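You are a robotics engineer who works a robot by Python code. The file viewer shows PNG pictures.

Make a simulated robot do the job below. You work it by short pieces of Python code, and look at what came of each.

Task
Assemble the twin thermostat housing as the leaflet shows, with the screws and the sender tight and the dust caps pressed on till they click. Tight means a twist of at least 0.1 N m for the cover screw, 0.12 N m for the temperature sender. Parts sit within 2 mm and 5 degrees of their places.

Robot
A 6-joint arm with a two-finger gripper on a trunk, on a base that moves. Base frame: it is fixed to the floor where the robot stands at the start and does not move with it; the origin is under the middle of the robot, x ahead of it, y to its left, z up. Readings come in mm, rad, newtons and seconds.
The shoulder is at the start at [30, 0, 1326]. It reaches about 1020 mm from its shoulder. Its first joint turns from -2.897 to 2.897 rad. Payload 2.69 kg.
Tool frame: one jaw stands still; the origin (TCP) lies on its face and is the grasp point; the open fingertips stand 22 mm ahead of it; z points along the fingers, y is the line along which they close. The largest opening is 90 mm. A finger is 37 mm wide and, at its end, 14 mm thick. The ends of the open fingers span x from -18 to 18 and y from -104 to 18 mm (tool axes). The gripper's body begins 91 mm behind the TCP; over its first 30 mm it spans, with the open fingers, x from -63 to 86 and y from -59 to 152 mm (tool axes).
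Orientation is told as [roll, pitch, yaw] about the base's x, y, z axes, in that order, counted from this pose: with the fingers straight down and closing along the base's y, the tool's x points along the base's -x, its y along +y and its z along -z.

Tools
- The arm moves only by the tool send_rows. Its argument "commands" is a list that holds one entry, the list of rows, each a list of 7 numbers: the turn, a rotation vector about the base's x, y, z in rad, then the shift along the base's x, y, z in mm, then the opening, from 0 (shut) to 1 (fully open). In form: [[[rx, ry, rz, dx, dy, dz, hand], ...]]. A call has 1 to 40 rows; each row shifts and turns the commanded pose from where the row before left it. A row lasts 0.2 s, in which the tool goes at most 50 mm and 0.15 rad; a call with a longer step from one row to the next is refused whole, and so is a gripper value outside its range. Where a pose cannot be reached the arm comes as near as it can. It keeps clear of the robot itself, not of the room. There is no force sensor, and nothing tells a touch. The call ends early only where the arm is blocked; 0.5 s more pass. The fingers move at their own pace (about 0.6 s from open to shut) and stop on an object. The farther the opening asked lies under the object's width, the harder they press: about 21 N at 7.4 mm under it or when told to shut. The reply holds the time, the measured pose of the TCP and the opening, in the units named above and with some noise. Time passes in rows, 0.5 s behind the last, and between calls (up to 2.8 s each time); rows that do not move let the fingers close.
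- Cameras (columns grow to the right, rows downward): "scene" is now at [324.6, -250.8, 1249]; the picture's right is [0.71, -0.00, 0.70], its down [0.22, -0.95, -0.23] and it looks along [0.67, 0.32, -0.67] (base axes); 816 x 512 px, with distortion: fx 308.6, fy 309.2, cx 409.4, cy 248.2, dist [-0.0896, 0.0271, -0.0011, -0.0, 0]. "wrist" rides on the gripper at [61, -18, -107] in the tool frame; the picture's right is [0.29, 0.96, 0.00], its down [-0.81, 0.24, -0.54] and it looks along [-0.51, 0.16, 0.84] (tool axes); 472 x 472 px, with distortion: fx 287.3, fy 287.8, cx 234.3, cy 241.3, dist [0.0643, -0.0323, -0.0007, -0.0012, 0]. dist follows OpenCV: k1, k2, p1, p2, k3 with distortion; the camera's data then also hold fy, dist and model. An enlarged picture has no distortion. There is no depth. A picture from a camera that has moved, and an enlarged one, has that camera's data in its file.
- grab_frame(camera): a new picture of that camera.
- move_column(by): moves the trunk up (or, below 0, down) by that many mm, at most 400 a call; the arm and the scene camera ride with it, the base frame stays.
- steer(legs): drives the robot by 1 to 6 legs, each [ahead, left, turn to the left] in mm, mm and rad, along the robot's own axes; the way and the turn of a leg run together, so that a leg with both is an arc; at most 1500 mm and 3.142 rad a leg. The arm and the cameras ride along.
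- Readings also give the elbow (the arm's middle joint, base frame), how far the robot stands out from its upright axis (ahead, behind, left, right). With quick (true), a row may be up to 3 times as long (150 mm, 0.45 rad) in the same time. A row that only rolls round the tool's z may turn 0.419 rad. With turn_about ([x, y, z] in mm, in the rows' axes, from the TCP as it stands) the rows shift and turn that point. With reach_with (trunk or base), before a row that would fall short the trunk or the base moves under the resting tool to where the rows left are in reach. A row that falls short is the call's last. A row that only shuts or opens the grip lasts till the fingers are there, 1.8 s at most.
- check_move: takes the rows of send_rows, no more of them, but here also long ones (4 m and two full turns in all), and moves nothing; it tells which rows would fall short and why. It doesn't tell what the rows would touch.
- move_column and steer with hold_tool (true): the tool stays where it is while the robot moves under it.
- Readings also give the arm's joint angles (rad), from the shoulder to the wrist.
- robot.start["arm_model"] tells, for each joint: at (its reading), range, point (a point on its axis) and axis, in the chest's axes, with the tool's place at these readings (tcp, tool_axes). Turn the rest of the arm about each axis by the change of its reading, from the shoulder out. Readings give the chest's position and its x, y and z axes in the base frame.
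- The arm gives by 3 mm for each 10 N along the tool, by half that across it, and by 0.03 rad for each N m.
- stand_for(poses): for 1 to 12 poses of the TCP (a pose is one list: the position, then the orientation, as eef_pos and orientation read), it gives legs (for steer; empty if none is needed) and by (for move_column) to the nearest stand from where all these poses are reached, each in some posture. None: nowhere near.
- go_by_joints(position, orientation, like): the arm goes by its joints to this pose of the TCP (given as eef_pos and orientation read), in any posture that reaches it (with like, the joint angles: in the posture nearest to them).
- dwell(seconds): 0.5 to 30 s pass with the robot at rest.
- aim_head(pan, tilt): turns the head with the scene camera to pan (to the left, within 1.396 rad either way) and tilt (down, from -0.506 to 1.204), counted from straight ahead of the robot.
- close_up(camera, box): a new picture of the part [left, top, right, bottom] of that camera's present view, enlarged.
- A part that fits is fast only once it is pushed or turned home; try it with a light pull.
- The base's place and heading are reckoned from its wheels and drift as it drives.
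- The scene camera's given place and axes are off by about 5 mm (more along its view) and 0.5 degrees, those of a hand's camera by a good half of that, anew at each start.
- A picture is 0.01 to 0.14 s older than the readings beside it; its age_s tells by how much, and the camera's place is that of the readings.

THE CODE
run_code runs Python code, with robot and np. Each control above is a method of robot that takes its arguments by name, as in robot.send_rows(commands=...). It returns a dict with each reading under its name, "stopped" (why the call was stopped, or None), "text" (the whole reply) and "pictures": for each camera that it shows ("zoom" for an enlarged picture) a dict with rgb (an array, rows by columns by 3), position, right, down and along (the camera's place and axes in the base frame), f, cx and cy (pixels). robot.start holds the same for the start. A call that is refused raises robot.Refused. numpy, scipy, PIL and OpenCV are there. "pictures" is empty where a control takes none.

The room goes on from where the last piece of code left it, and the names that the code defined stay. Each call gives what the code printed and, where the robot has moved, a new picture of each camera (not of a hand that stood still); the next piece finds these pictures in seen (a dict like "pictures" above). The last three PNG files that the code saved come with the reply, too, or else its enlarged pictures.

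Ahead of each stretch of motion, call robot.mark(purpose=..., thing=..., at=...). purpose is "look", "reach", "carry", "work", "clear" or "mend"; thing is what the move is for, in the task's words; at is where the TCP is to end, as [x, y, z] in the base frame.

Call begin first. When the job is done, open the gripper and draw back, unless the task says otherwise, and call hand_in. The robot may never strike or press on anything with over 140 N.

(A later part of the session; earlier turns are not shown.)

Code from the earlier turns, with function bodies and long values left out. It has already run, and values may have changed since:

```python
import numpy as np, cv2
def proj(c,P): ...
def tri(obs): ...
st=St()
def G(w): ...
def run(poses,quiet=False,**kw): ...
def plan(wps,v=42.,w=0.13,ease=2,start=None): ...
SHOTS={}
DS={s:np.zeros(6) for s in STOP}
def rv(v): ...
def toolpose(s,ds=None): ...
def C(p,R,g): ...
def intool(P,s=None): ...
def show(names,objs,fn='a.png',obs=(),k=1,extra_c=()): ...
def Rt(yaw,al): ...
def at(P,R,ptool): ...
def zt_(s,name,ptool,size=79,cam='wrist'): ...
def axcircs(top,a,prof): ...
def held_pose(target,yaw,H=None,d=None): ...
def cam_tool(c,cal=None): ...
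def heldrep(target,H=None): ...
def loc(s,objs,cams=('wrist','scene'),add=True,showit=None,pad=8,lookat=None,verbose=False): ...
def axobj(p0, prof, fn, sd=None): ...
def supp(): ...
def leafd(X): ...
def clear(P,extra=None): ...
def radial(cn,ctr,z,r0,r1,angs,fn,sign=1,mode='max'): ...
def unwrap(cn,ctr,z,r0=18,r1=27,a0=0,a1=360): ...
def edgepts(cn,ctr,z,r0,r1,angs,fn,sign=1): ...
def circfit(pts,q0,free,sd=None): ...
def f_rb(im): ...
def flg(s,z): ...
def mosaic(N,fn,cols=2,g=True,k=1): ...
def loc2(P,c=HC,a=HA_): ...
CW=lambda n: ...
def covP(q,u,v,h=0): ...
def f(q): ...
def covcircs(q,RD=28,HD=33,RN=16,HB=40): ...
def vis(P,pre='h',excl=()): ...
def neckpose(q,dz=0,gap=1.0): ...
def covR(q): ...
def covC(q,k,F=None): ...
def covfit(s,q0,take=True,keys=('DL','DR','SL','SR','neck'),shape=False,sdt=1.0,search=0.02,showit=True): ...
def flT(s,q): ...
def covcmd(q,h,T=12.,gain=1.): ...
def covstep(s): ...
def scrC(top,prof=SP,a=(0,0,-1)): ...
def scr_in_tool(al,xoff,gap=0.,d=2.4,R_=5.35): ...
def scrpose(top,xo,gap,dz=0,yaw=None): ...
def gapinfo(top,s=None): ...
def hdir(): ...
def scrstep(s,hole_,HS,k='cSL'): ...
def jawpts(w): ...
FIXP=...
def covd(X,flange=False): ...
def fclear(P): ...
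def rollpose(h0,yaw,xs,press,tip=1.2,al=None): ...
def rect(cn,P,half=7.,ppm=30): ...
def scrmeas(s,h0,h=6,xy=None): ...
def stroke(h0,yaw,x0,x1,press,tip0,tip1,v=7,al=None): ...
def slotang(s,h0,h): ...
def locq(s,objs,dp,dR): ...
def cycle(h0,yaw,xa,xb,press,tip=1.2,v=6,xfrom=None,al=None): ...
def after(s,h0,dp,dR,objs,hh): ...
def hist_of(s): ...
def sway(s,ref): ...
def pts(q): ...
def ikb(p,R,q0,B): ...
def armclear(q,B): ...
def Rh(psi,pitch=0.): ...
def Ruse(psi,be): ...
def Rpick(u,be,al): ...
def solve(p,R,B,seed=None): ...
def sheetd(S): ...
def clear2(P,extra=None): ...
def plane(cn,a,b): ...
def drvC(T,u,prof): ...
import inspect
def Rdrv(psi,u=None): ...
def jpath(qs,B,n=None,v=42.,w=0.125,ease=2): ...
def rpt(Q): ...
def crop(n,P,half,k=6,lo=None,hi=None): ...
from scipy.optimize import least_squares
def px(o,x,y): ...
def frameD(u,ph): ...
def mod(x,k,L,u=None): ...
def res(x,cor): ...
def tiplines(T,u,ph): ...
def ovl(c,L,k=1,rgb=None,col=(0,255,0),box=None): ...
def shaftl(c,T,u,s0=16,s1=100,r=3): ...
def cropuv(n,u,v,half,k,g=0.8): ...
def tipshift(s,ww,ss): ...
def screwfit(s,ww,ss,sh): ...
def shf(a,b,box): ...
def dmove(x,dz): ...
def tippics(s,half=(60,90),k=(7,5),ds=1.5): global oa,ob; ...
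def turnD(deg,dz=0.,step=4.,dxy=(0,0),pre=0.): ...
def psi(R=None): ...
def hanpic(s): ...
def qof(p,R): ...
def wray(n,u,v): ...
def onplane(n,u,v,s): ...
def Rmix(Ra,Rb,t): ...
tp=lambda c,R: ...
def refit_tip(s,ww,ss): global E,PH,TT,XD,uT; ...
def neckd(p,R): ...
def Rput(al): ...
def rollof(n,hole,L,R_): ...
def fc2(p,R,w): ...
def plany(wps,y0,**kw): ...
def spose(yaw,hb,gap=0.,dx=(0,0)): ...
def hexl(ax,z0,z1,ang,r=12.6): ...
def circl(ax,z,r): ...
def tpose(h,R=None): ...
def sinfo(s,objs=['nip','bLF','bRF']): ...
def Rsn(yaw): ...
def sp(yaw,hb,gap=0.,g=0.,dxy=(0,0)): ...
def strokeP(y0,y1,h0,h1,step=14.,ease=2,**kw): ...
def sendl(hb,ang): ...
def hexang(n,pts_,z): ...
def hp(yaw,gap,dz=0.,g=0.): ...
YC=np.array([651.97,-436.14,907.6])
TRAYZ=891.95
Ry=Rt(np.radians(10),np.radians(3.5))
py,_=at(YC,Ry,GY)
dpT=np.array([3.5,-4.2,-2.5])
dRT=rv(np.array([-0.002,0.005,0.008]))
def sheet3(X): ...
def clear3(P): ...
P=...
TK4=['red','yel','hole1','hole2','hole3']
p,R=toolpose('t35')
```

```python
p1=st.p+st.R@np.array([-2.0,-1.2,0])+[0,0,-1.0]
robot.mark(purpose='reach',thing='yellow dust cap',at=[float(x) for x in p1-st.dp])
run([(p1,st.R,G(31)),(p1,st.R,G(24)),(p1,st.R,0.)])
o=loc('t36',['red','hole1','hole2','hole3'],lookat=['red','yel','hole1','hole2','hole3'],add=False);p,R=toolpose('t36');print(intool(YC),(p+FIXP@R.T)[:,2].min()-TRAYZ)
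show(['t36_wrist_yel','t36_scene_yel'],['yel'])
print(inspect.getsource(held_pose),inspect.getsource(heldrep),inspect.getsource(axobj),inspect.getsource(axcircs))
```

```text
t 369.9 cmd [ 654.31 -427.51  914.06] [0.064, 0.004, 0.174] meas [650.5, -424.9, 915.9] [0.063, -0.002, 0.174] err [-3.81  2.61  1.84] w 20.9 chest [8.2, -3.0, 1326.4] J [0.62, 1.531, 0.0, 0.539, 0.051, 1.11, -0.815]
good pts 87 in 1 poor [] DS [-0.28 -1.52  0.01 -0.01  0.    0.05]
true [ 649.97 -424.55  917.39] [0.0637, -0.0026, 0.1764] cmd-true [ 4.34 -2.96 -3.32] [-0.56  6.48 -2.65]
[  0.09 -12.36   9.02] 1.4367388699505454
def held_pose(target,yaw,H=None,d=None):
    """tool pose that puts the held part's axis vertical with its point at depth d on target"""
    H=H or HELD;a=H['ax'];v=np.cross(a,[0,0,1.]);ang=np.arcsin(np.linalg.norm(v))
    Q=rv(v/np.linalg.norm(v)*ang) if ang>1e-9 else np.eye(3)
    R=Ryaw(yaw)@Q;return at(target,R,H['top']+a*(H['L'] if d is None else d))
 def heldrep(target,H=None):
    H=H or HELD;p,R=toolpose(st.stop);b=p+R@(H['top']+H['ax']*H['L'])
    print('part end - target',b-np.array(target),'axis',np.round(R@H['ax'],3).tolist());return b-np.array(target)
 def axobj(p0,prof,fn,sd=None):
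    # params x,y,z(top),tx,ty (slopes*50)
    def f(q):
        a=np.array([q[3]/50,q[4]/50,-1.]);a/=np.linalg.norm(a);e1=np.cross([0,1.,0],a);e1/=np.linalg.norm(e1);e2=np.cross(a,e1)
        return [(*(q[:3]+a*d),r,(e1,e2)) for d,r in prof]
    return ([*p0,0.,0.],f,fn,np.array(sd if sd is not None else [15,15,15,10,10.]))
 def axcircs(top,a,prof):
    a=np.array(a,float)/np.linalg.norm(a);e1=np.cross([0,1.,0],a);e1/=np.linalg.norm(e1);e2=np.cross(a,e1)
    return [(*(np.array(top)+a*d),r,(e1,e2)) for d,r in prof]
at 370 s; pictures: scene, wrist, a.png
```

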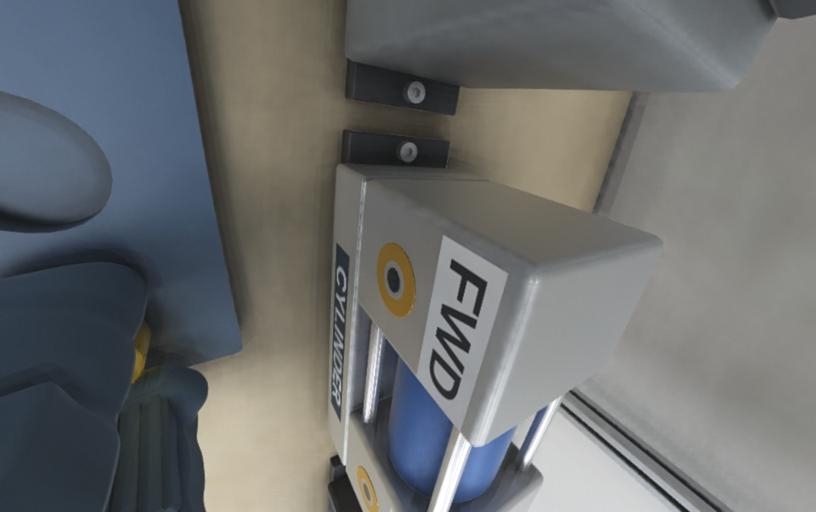

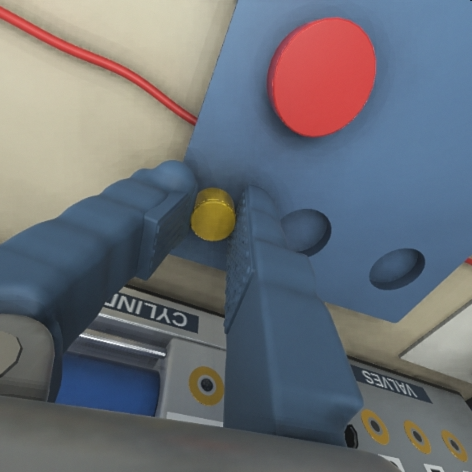

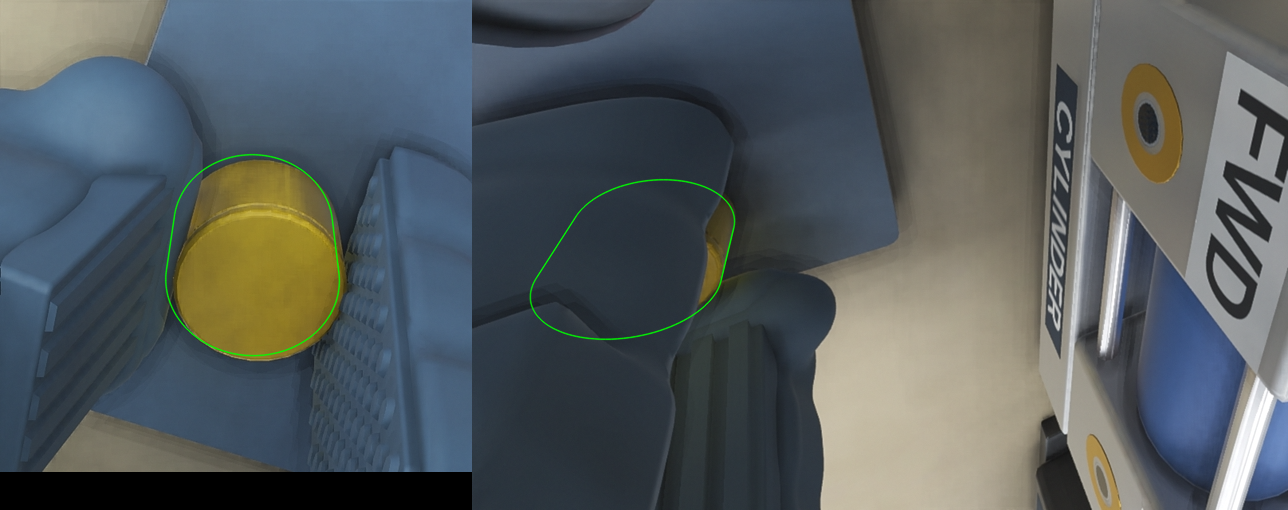

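```python
NP=np.array([497.76,344.05,943.28])
CT=np.array([-0.3,-11.5,9.0]);CA=np.array([0,-0.055,1.]);CA/=np.linalg.norm(CA)
print(Ry@CA)
Ry2=Rt(np.radians(10),np.radians(3.2))
pn,_=at(NP+[0,0,14],Ry2,CT+CA*15.6);dpH=np.array([2.3,-2.1,-2.5]);dRH=rv(np.array([0.,0.003,0.006]))
P=[(st.p+[0,0,5],st.R,0.)];P+=plan([(st.p+[-8,0,40],st.R,0.),(np.array([575,-422,998.]),st.R,0.),(np.array([484,-290,1025.]),st.R,0.),(np.array([466,0,1040.]),dRH@Ry2,0.),(np.array([482,280,1022.]),dRH@Ry2,0.),(pn+dpH,dRH@Ry2,0.)],v=46,start=P[0])
print(len(P),clear3(P),[fc2(p-dpH,R,22)[:3] for p,R,g in P[-4:]]);assert min(clear3(P))>45
robot.mark(purpose='carry',thing='yellow dust cap',at=[float(x) for x in pn])
run(P)
DS['t36']=DS['h100'].copy()
LKN=['nip','bRF','bLF','cDR','bRB','cneck']
o=loc('h102',LKN);print(intool(NP))
zt_('h102','held',CT+CA*12,90,'wrist');zt_('h102','held',CT+CA*16,200,'scene')
def capl(T,a,r,h,fil=1.0): return [np.array([c[:3] for c in [0]][:0]) for _ in []] or [np.array([np.array(T)+a*d+rr*(e1*np.cos(t)+e2*np.sin(t)) for t in np.linspace(0,2*np.pi,72)]) for d,rr in ((0,r-fil),(fil,r),(h,r)) for e1,e2 in [axcircs(T,a,[(0,1)])[0][4]]]
mosaic([ovl(cam_tool(SHOTS[n]),capl(CT,CA,10.86,15.6)+[(circl(NP,NP[2],5.43)[0]-toolpose('h102')[0])@toolpose('h102')[1]],k) for n,k in (('h102_wrist_held',2),('h102_scene_held',1))],'a.png',2)
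```

```text
[-0.    0.01 -1.  ]
24 [94, 94, 90, 81, 70, 58, 63, 70, 72, 75, 80, 83, 86, 88, 88, 87, 85, 82, 78, 77, 72, 80, 92, 98] [(74.7, 86.0, 85.8), (48.1, 56.6, 66.2), (36.0, 36.2, 45.2), (32.6, 30.2, 37.8)]
t 375.8 cmd [497.86 352.7  980.01] [0.056, 0.003, 0.181] meas [496.2, 356.3, 981.3] [0.053, -0.004, 0.181] err [-1.66  3.6   1.29] w 20.9 chest [7.0, 3.4, 1325.7] J [-0.634, 0.956, 0.0, 1.667, 0.098, 0.49, 0.368]
good pts 266 in 4 poor [('wrist_nip', 'nip', 49, 1.4), ('wrist_bLF', 'bLF', 90, 1.9), ('scene_cDR', 'cDR', 67, 0.9), ('scene_cneck', 'cDR', 19, 1.6), ('scene_cneck', 'bRB', 20, 1.6)] DS [ 0.97  0.41 -0.27  0.04 -0.13 -0.7 ]
true [498.35 355.71 982.19] [0.0536, -0.0039, 0.1794] cmd-true [-0.49 -3.02 -2.18] [1.52 7.26 1.16]
[  2.81 -13.44  38.24]
at 376 s; pictures: scene, wrist, a.png
```

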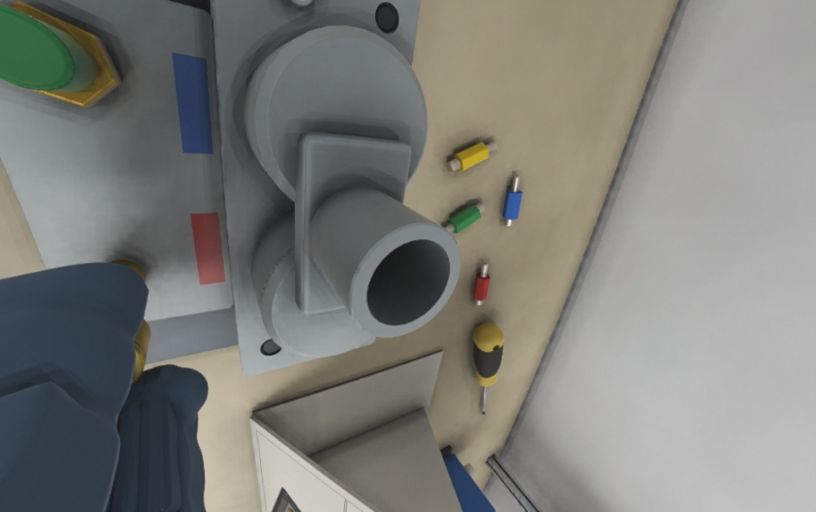

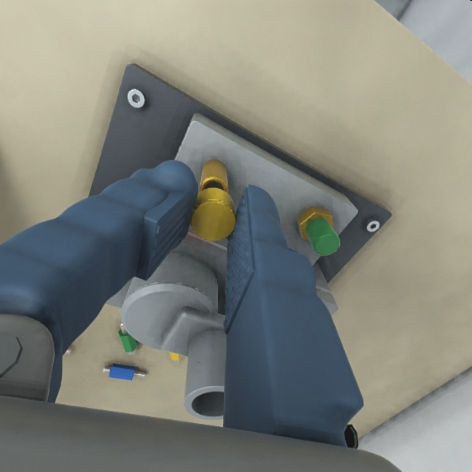

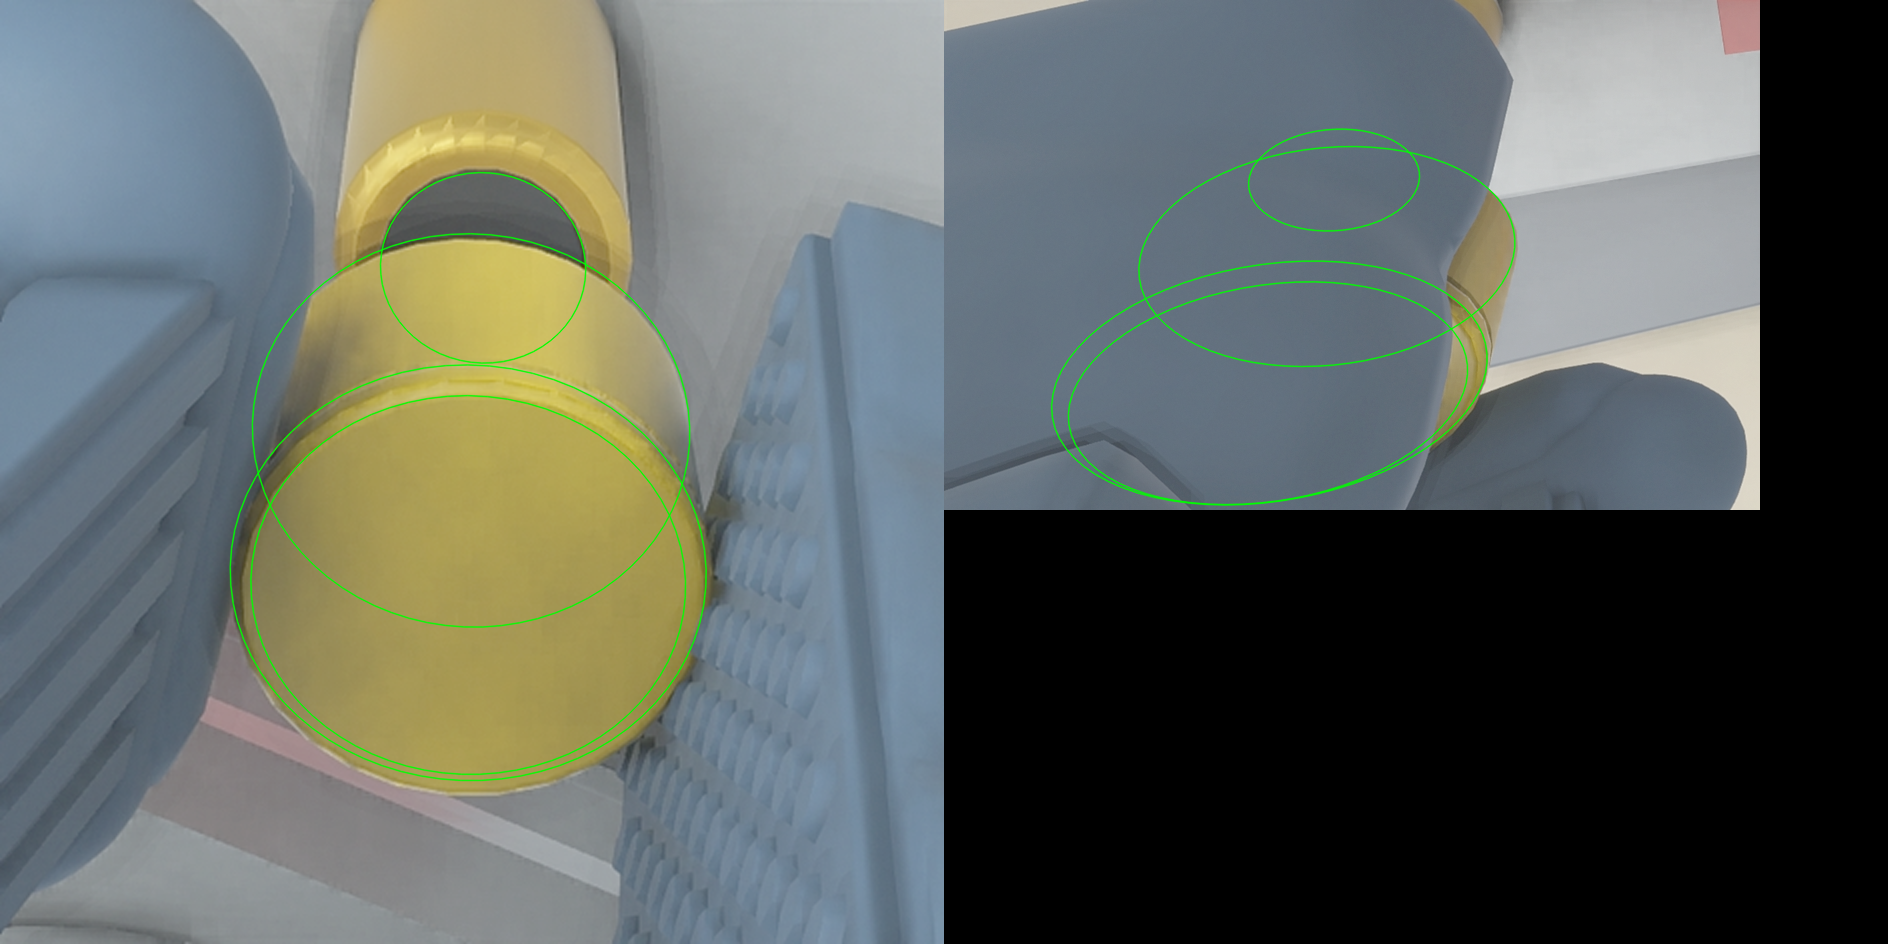

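```python
def capfit(n,rim,top,T0,A0_,r,h,k=2,sz=0.5):
    c=cam_tool(SHOTS[n]);t=np.linspace(0,2*np.pi,1500)
    def mk(x):
        a=np.array([x[3],x[4],1.]);a/=np.linalg.norm(a);return x[:3],a
    def rs(x):
        T,a=mk(x);e1,e2=axcircs(T,a,[(0,1)])[0][4];o=[]
        for d,L in ((h,rim),(0,top)):
            pr=proj(c,T+a*d+r*(np.outer(np.cos(t),e1)+np.outer(np.sin(t),e2)));cen=pr.mean(0)
            for uv in L:
                uv=(np.array(uv)+.5)/k-.5;i=np.argmin(np.linalg.norm(pr-uv,axis=1));tg=pr[(i+1)%1499]-pr[i-1 if i else -2];nn=np.array([tg[1],-tg[0]])/np.linalg.norm(tg);o.append((uv-pr[i])@nn)
        return np.r_[o,(x[2]-T0[2])/sz]
    r_=least_squares(rs,np.r_[T0,A0_[0]/A0_[2],A0_[1]/A0_[2]],diff_step=1e-3,x_scale=[1,1,1,.05,.05]);T,a=mk(r_.x);print('top',T,'axis',a.round(3).tolist(),'rim',T+a*h,'rms',np.sqrt(np.mean(r_.fun**2)).round(2));return T,a
CT,CA=capfit('h102_wrist_held',[(312,296),(340,272),(400,246),(465,238),(530,245),(585,268),(628,301),(665,350),(685,400)],[(245,640),(290,720),(350,765),(420,790),(480,795),(550,783),(610,755),(660,712),(695,650),(709,570)],np.array([-0.3,-11.5,9.0]),np.array([0.001,-0.055,1]),10.86,15.13,sz=0.15)
p,R=toolpose('h102');print(R@CA,p+R@(CT+CA*15.13)-NP)
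```

```text
top [ -0.39 -11.28   9.  ] axis [0.006, -0.077, 0.997] rim [ -0.31 -12.45  24.08] rms 0.82
[ 0.   -0.02 -1.  ] [ 2.97  0.78 14.2 ]
at 376 s; pictures: none, as the robot has not moved
```

```python
HY=dict(top=CT,ax=CA,L=15.13)
def ypose(h): return held_pose(NP+[0,0,h],np.radians(10),HY)
robot.mark(purpose='carry',thing='yellow dust cap',at=[float(x) for x in ypose(2)[0]])
run(plan([C(*ypose(7),0.),C(*ypose(2),0.)],v=6))
LKN=['bRF','bLF','cDR','bRB','cneck']
o=loc('h103',LKN);heldrep(NP,HY)
zt_('h103','held',CT+CA*12,90,'wrist')
def nipl(s): p,R=toolpose(s);return [(circl(NP,z,r)[0]-p)@R for z,r in((NP[2]-1.5,8.5),(913.34,8.5))]
mosaic([ovl(cam_tool(SHOTS['h103_wrist_held']),capl(CT,CA,10.86,15.13,0)+nipl('h103'),2)],'a.png',1)
```

```text
t 377.1 cmd [495.   351.35 968.07] [0.08, 0.001, 0.175] meas [492.2, 354.8, 970.8] [0.074, -0.002, 0.175] err [-2.8   3.45  2.73] w 20.9 chest [6.8, 3.5, 1325.7] J [-0.628, 0.97, 0.0, 1.684, 0.147, 0.454, 0.325]
good pts 208 in 3 poor [('wrist_bLF', 'bLF', 90, 2.0), ('scene_bRF', 'bRF', 18, 1.3), ('scene_cDR', 'cDR', 64, 1.1), ('scene_cneck', 'bRB', 23, 1.1)] DS [ 0.96 -0.16  0.05  0.11 -0.12 -0.8 ]
true [493.47 353.83 971.32] [0.073, -0.0026, 0.1725] cmd-true [ 1.53 -2.48 -3.25] [6.06 4.95 2.99]
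part end - target [-2.09 -0.65  3.11] axis [-0.002, -0.005, -1.0]
at 377 s; pictures: scene, wrist, a.png
```

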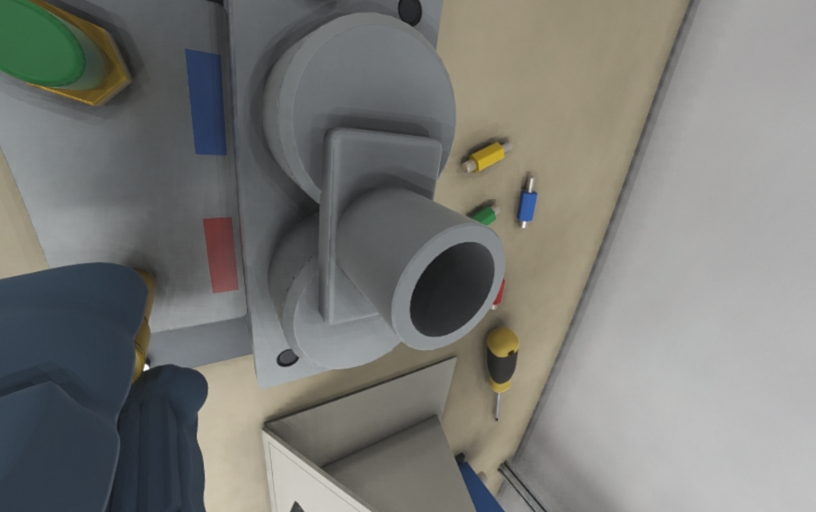

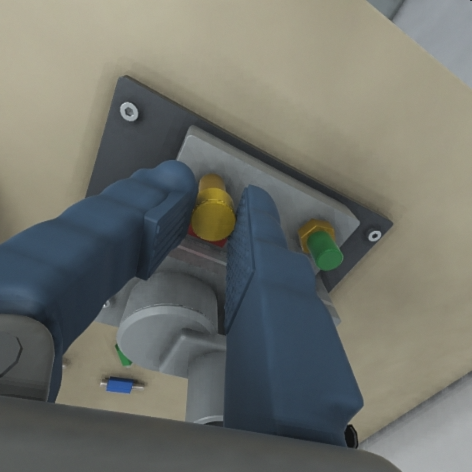

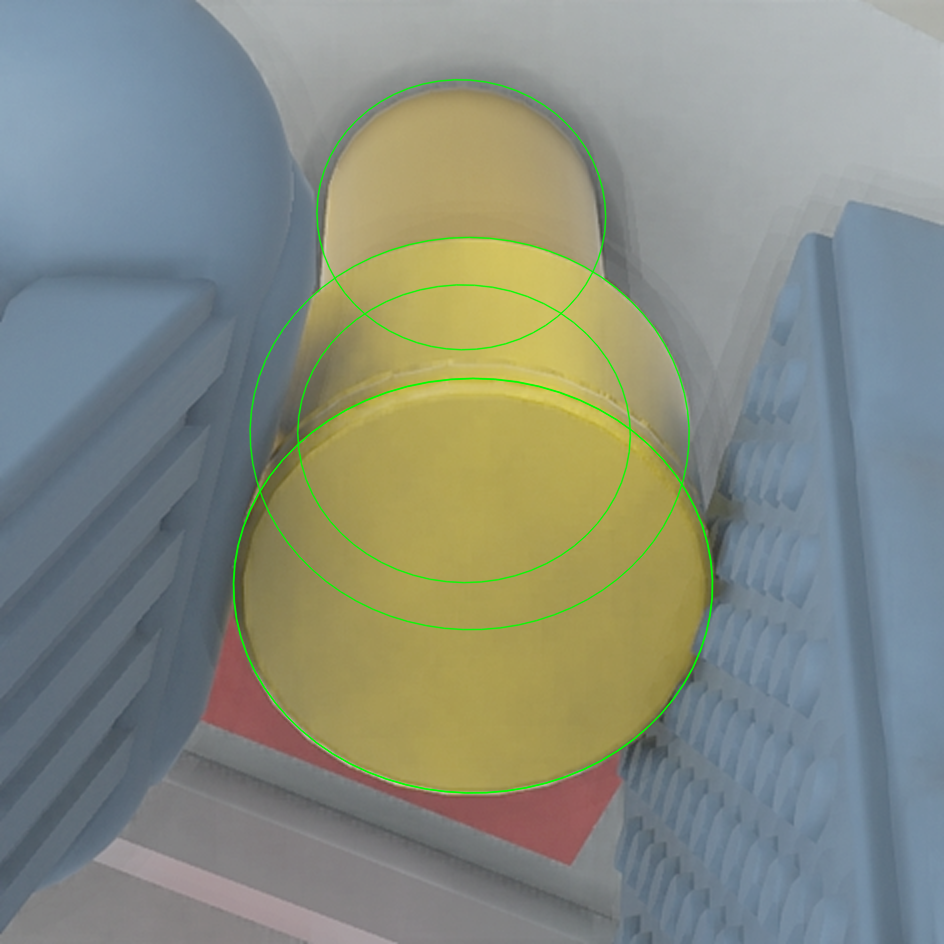

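```python
robot.mark(purpose='carry',thing='yellow dust cap',at=[float(x) for x in ypose(0.7)[0]])
p,R,_=C(*ypose(0.9),0.);p=p+[-0.4,0,0]
run([(p+[0,0,1.2],R,0.),(p,R,0.)])
o=loc('h104',LKN);e=heldrep(NP,HY)
```

```text
t 377.8 cmd [496.62 351.89 965.9 ] [0.084, -0.002, 0.177] meas [493.8, 356.0, 968.3] [0.08, -0.009, 0.176] err [-2.82  4.11  2.4 ] w 20.9 chest [6.9, 3.5, 1325.6] J [-0.628, 0.974, 0.0, 1.684, 0.159, 0.442, 0.312]
good pts 208 in 3 poor [('wrist_bLF', 'bLF', 90, 1.3), ('scene_cDR', 'cDR', 60, 1.6)] DS [ 1.35  0.3  -0.02  0.13 -0.1  -0.63]
true [495.28 354.85 968.94] [0.0808, -0.0106, 0.1721] cmd-true [ 1.34 -2.97 -3.04] [1.52 9.09 5.16]
part end - target [-0.13  0.6   0.65] axis [0.004, 0.005, -1.0]
at 378 s; pictures: scene, wrist, 2058_zoom.png, 2059_zoom.png, 2060_zoom.png
```

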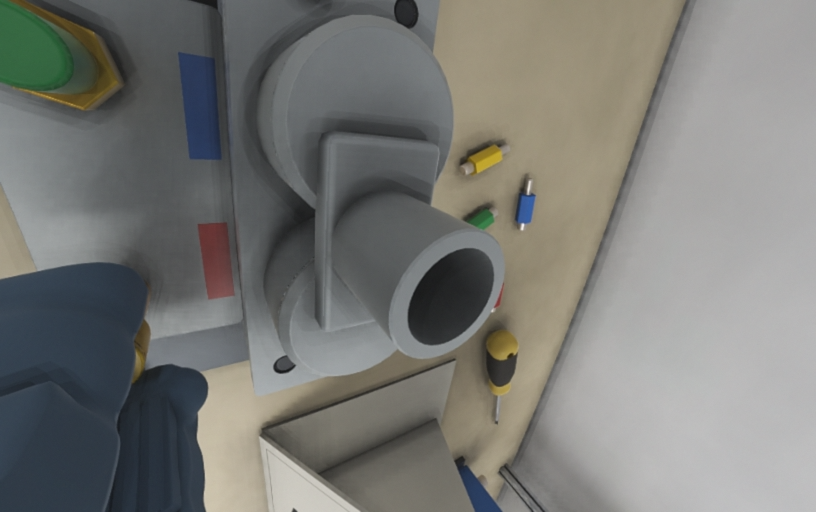

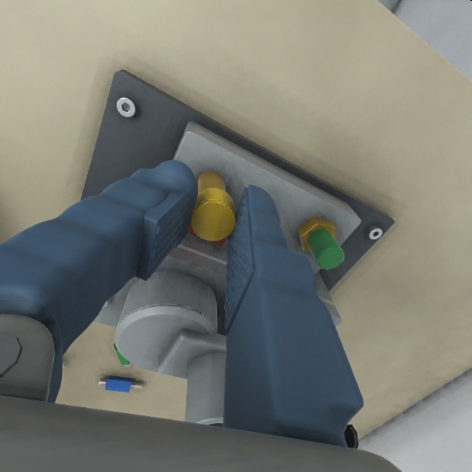

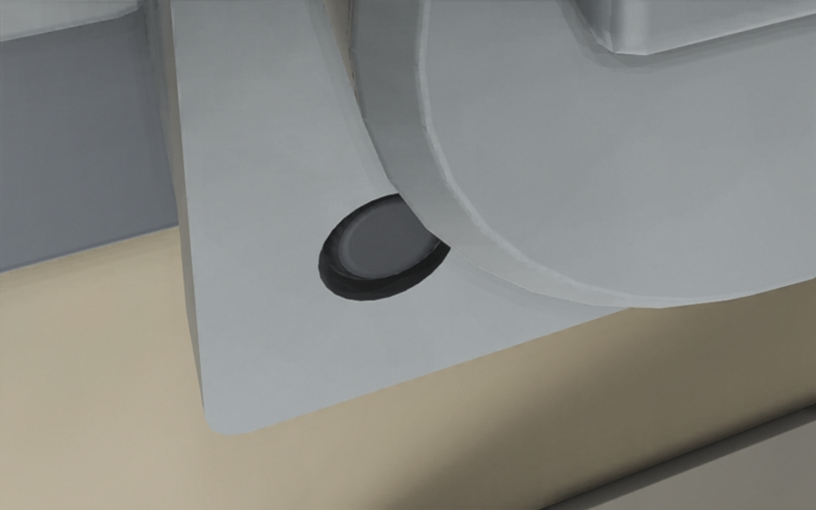

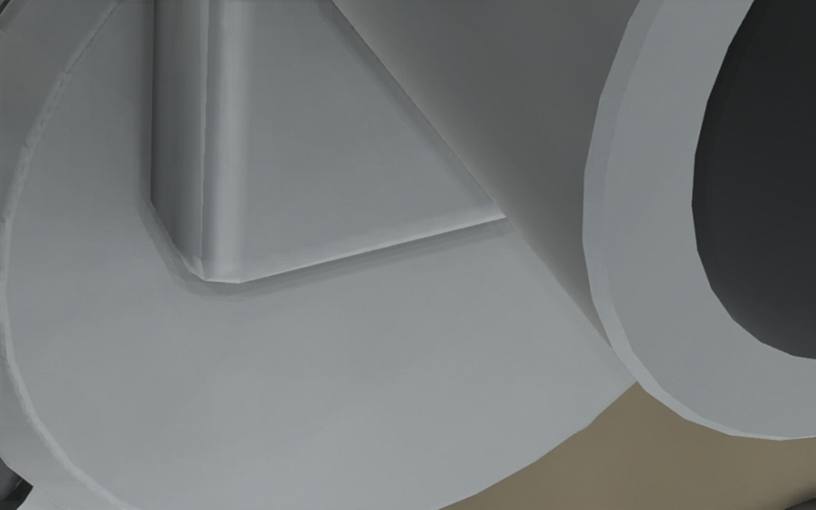

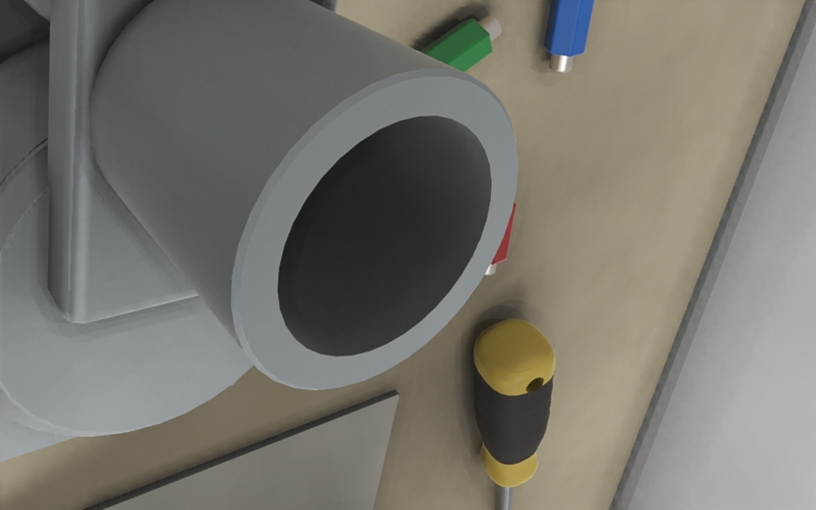

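```python
dpY,dRY=st.dp.copy(),st.dR.copy();pY=st.p.copy()+[0.1,-0.4,0];RY=st.R.copy();hY=0.65
def yp(h,g=0.): return (pY+[0,0,h-hY],RY,g)
def yinfo(s):
    locq(s,LKN,dpY,dRY);heldrep(NP,HY);zt_(s,'held',CT+CA*12,90,'wrist')
    mosaic([ovl(cam_tool(SHOTS[s+'_wrist_held']),capl(CT,CA,10.86,15.13,0)+nipl(s),2)],'a.png',1)
robot.mark(purpose='work',thing='press the yellow dust cap on',at=[float(x) for x in yp(-13)[0]-dpY])
run([yp(h) for h in(-0.5,-2,-4,-6.5,-9)])
yinfo('h105')
```

```text
t 379.0 cmd [496.72 351.49 956.25] [0.084, -0.002, 0.177] meas [492.9, 355.2, 957.9] [0.078, -0.009, 0.176] err [-3.82  3.71  1.65] w 20.9 chest [6.9, 3.2, 1325.6] J [-0.628, 0.997, 0.0, 1.674, 0.161, 0.431, 0.312]
h105 n 4 deflection (tool) [-0.02 -0.41 -0.32] rot [-1.9 -0.6 -0.2]
part end - target [-0.12  0.57 -9.27] axis [0.004, 0.003, -1.0]
at 379 s; pictures: scene, wrist, a.png
```

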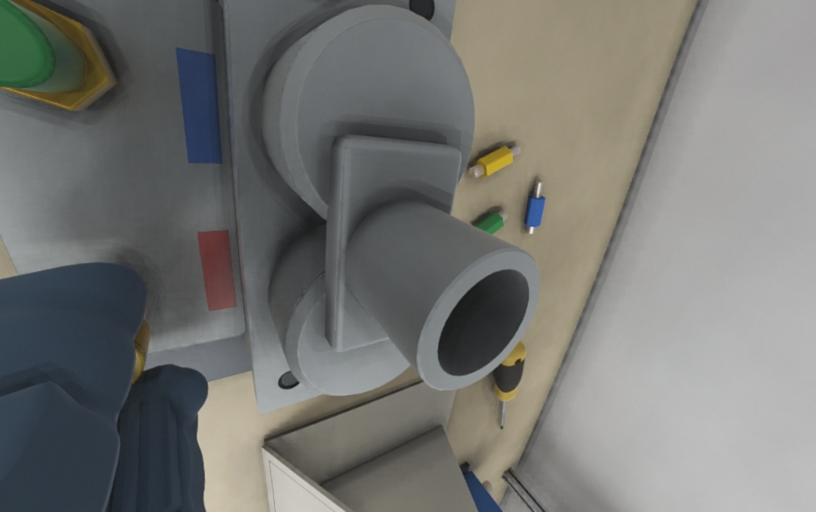

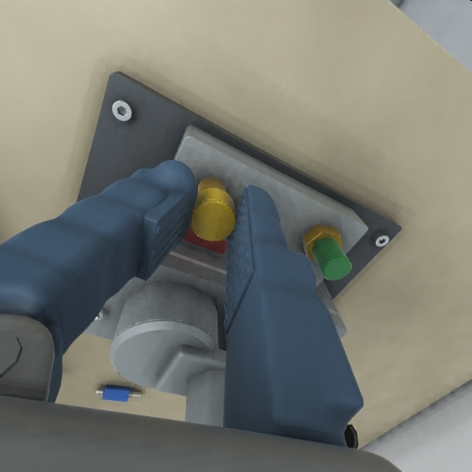

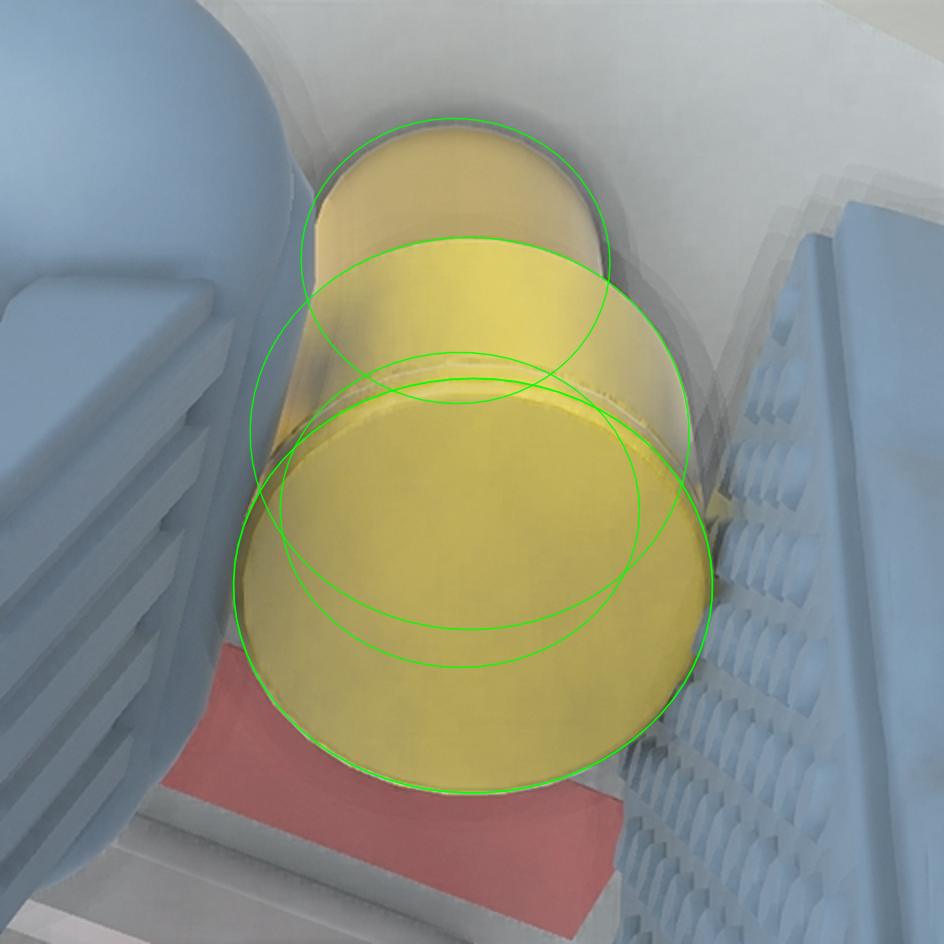

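```python
robot.mark(purpose='work',thing='press the yellow dust cap on',at=[float(x) for x in yp(-14)[0]-dpY])
pY=pY+[0,-0.3,0]
run([yp(h) for h in(-11,-12.7,-14)])
yinfo('h106')
```

```text
t 379.8 cmd [496.72 351.19 951.25] [0.084, -0.002, 0.177] meas [492.9, 355.0, 954.1] [0.079, -0.011, 0.173] err [-3.82  3.81  2.85] w 20.9 chest [6.6, 3.1, 1325.7] J [-0.628, 1.002, 0.0, 1.674, 0.161, 0.422, 0.309]
h106 n 4 deflection (tool) [-0.38 -0.57  1.53] rot [-0.6  2.1 -0.3]
part end - target [ -0.45   0.26 -12.42] axis [0.006, 0.004, -1.0]
at 380 s; pictures: scene, wrist, a.png
```

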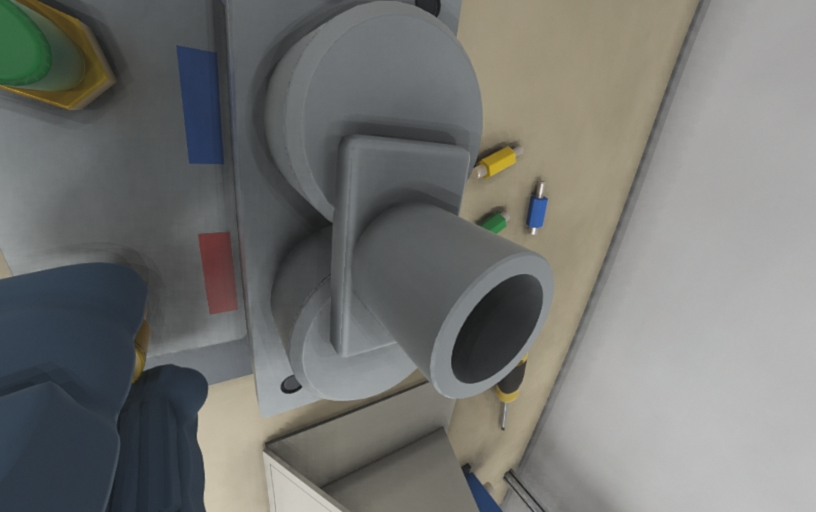

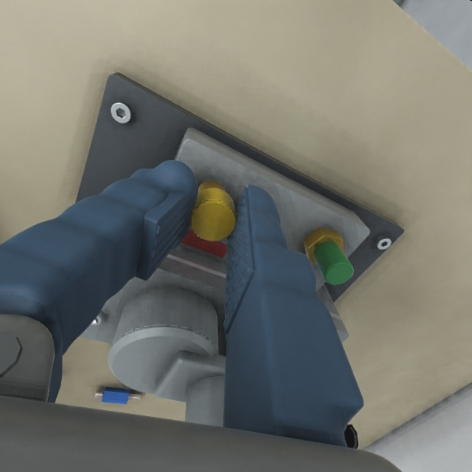

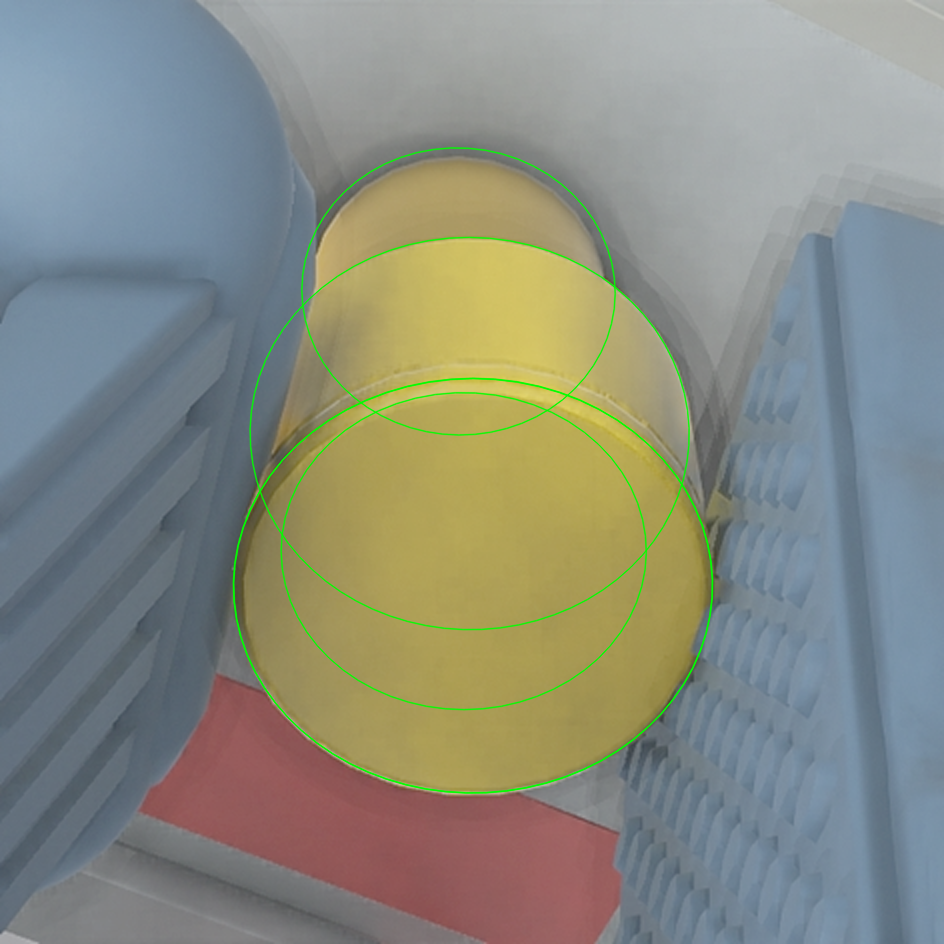

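```python
robot.mark(purpose='work',thing='press the yellow dust cap on',at=[float(x) for x in yp(-14)[0]-dpY])
run([yp(h) for h in(-15.3,-16.5,-17.5)])
yinfo('h107')
```

```text
t 380.6 cmd [496.72 351.19 947.75] [0.084, -0.002, 0.177] meas [493.6, 354.0, 953.8] [0.078, -0.011, 0.173] err [-3.12  2.81  6.05] w 20.9 chest [5.2, 2.2, 1325.1] J [-0.628, 1.007, 0.0, 1.667, 0.159, 0.426, 0.312]
h107 n 4 deflection (tool) [-0.05 -0.39  3.96] rot [-2.4  0.3 -1.8]
part end - target [ -0.13  -0.11 -13.49] axis [0.005, 0.002, -1.0]
at 381 s; pictures: scene, wrist, a.png
```

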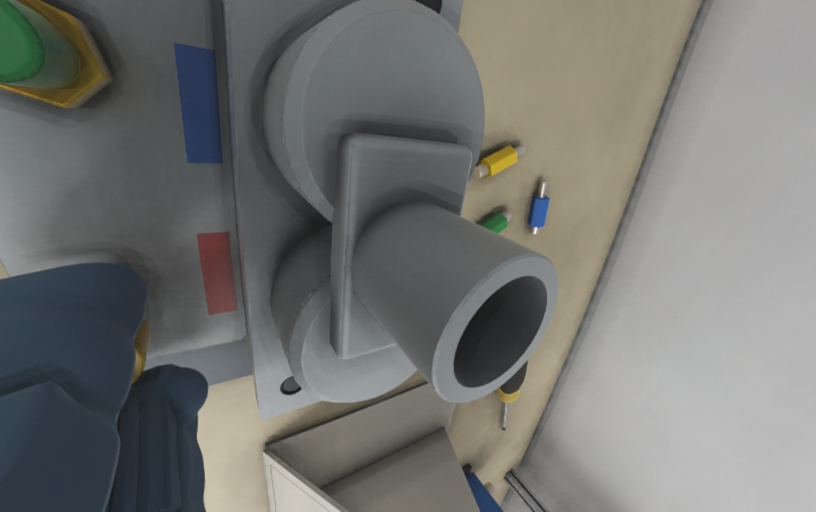

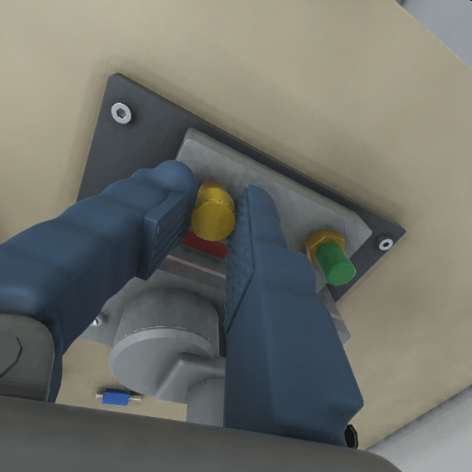

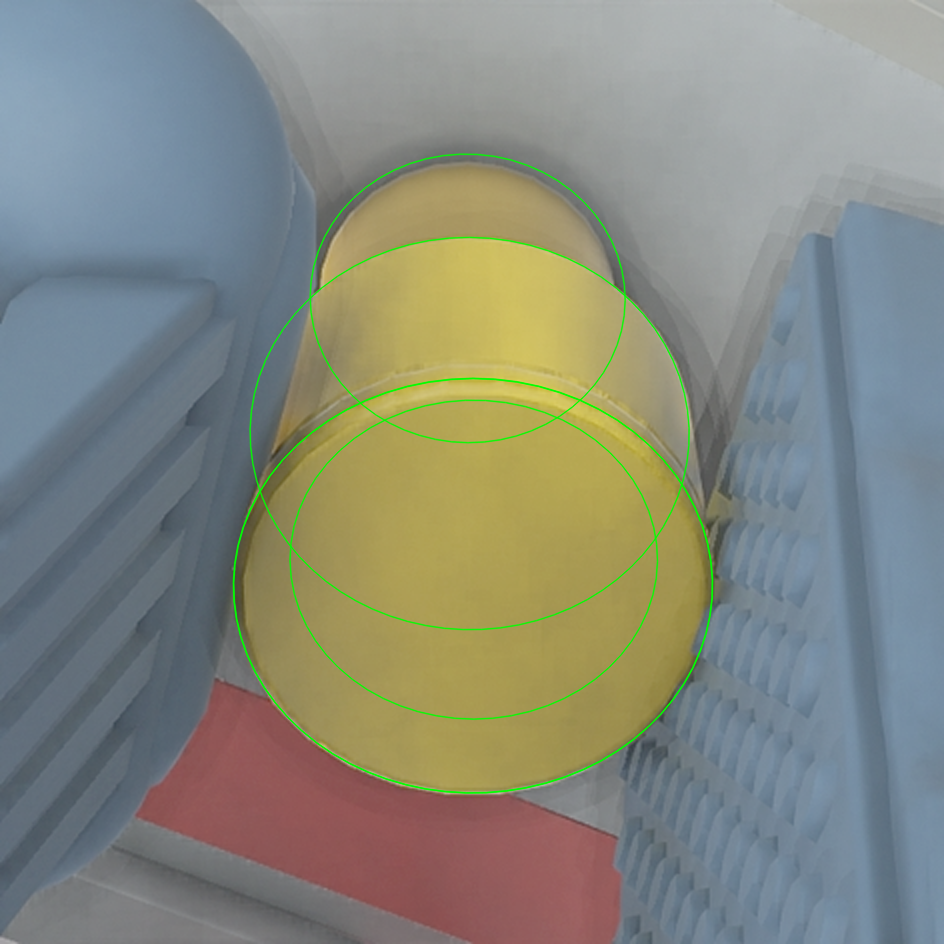

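```python
robot.mark(purpose='work',thing='press the yellow dust cap home and test it with a light pull',at=[float(x) for x in yp(-13.5)[0]-dpY])
run([yp(-18.5),yp(-19.2)],quiet=True)
locq('h108',LKN,dpY,dRY);heldrep(NP,HY)
run([yp(h) for h in(-16.5,-14,-12.3,-11.2)])
yinfo('h109')
```

```text
h108 n 4 deflection (tool) [ 0.03 -0.47  5.62] rot [-3.1  2.2 -1.9]
part end - target [ -0.03  -0.15 -13.52] axis [0.007, 0.002, -1.0]
t 382.2 cmd [496.72 351.19 954.05] [0.084, -0.002, 0.177] meas [493.7, 354.0, 953.6] [0.076, -0.009, 0.175] err [-3.02  2.81 -0.45] w 20.9 chest [7.5, 2.8, 1326.0] J [-0.627, 1.004, 0.0, 1.672, 0.159, 0.424, 0.311]
h109 n 4 deflection (tool) [-0.    0.22 -2.54] rot [-2.7 -0.3 -0.4]
part end - target [  0.    -0.19 -13.72] axis [0.004, 0.002, -1.0]
at 382 s; pictures: scene, wrist, a.png
```

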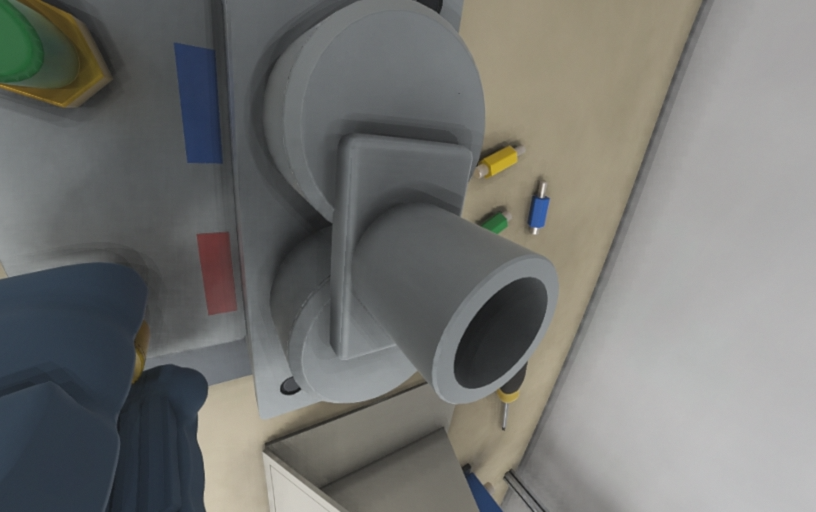

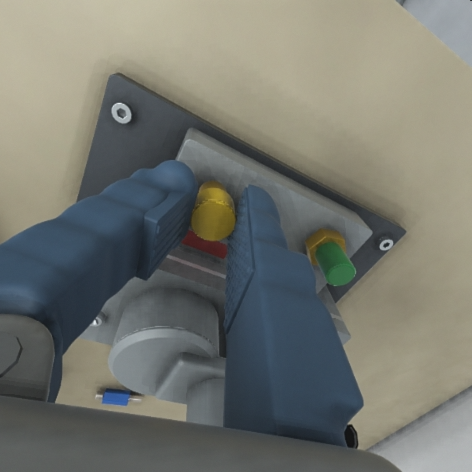

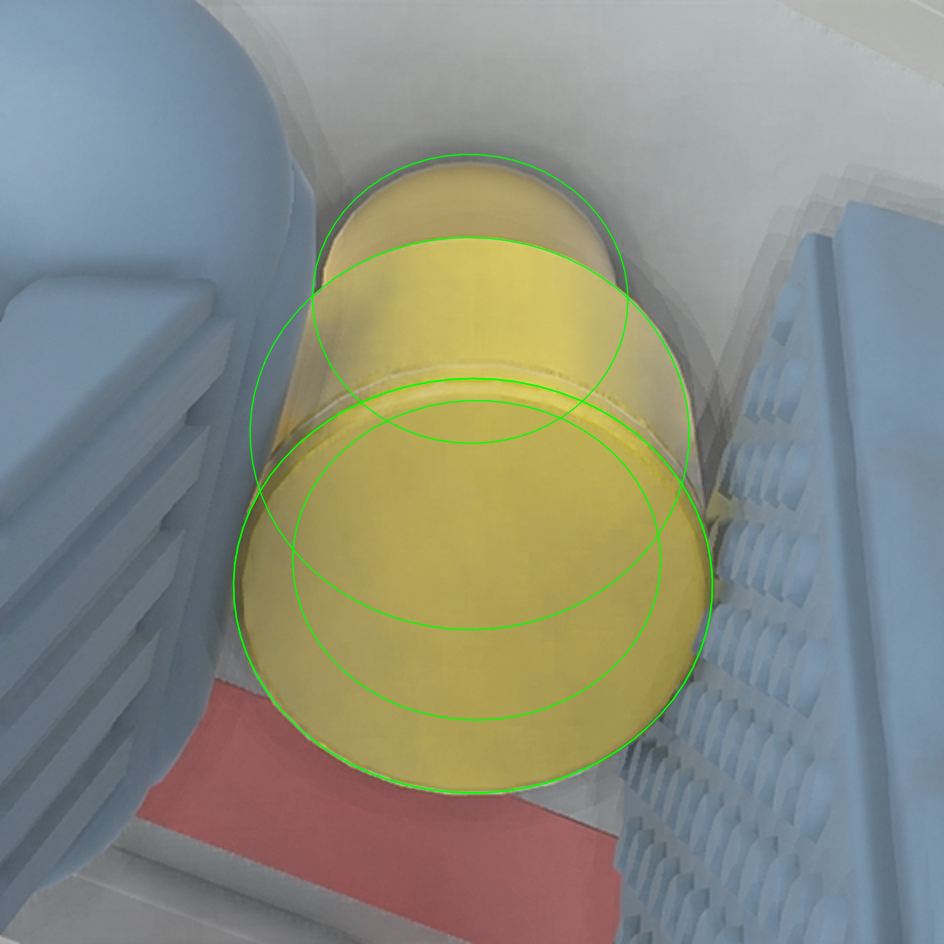

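```python
yy=RY[:,1].copy();yy[2]=0
robot.mark(purpose='clear',thing='yellow dust cap',at=[float(x) for x in yp(20)[0]-dpY])
run([yp(-13.3),yp(-13.3,G(31)),(yp(-12)[0]+yy*2.5,RY,G(31))],quiet=True)
RC=np.array([581.76,-422.85,907.55]);Rr=Rt(np.radians(10),np.radians(1.5));GR=np.array([0,-21.9,24-15.6+1.2])
pr_,_=at(RC,Rr,GR);print(pr_,(pr_+FIXP@Rr.T)[:,2].min(),(pr_+jawpts(48)@Rr.T)[:,2].min())
dpT=np.array([4.2,-3.2,-2.7]);dRT=rv(np.array([0.001,0.006,0.003]))
P=plan([(st.p+[-1,0,26],st.R,G(33)),(np.array([480,270,1028.]),st.R,G(40)),(np.array([466,0,1040.]),dRT@Rr,G(48)),(np.array([482,-280,1025.]),dRT@Rr,G(48)),(np.array([545,-390,990.]),dRT@Rr,G(48)),(pr_+dpT+[0,0,34],dRT@Rr,G(48))],v=46)
print(len(P),clear3(P),[fc2(p-dpY,R,g*90)[:3] for p,R,g in P[:4]]);assert min(clear3(P))>45
robot.mark(purpose='reach',thing='red dust cap',at=[float(x) for x in pr_])
run(P)
DS['h109']=np.array([0,0,0,0,0,-0.5])
TK5=['red','hole1','hole2','hole3']
o=loc('t37',TK5,showit=['wrist_red','scene_red']);print(intool(RC))
```

```text
[ 578.   -401.54  917.72] 893.7282096882943 897.4686196937671
21 [96, 96, 80, 75, 80, 81, 84, 87, 88, 88, 87, 85, 82, 78, 73, 71, 59, 47, 44, 54, 56] [(28.7, 20.3, 23.3), (38.1, 41.4, 55.9), (57.4, 70.7, 81.8), (83.4, 106.1, 97.1)]
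Traceback (most recent call last):
  File "code287", line 8, in <module>
    print(len(P),clear3(P),[fc2(p-dpY,R,g*90)[:3] for p,R,g in P[:4]]);assert min(clear3(P))>45
                                                                              ^^^^^^^^^^^^^^^^^
AssertionError
at 383 s; pictures: scene, wrist
```

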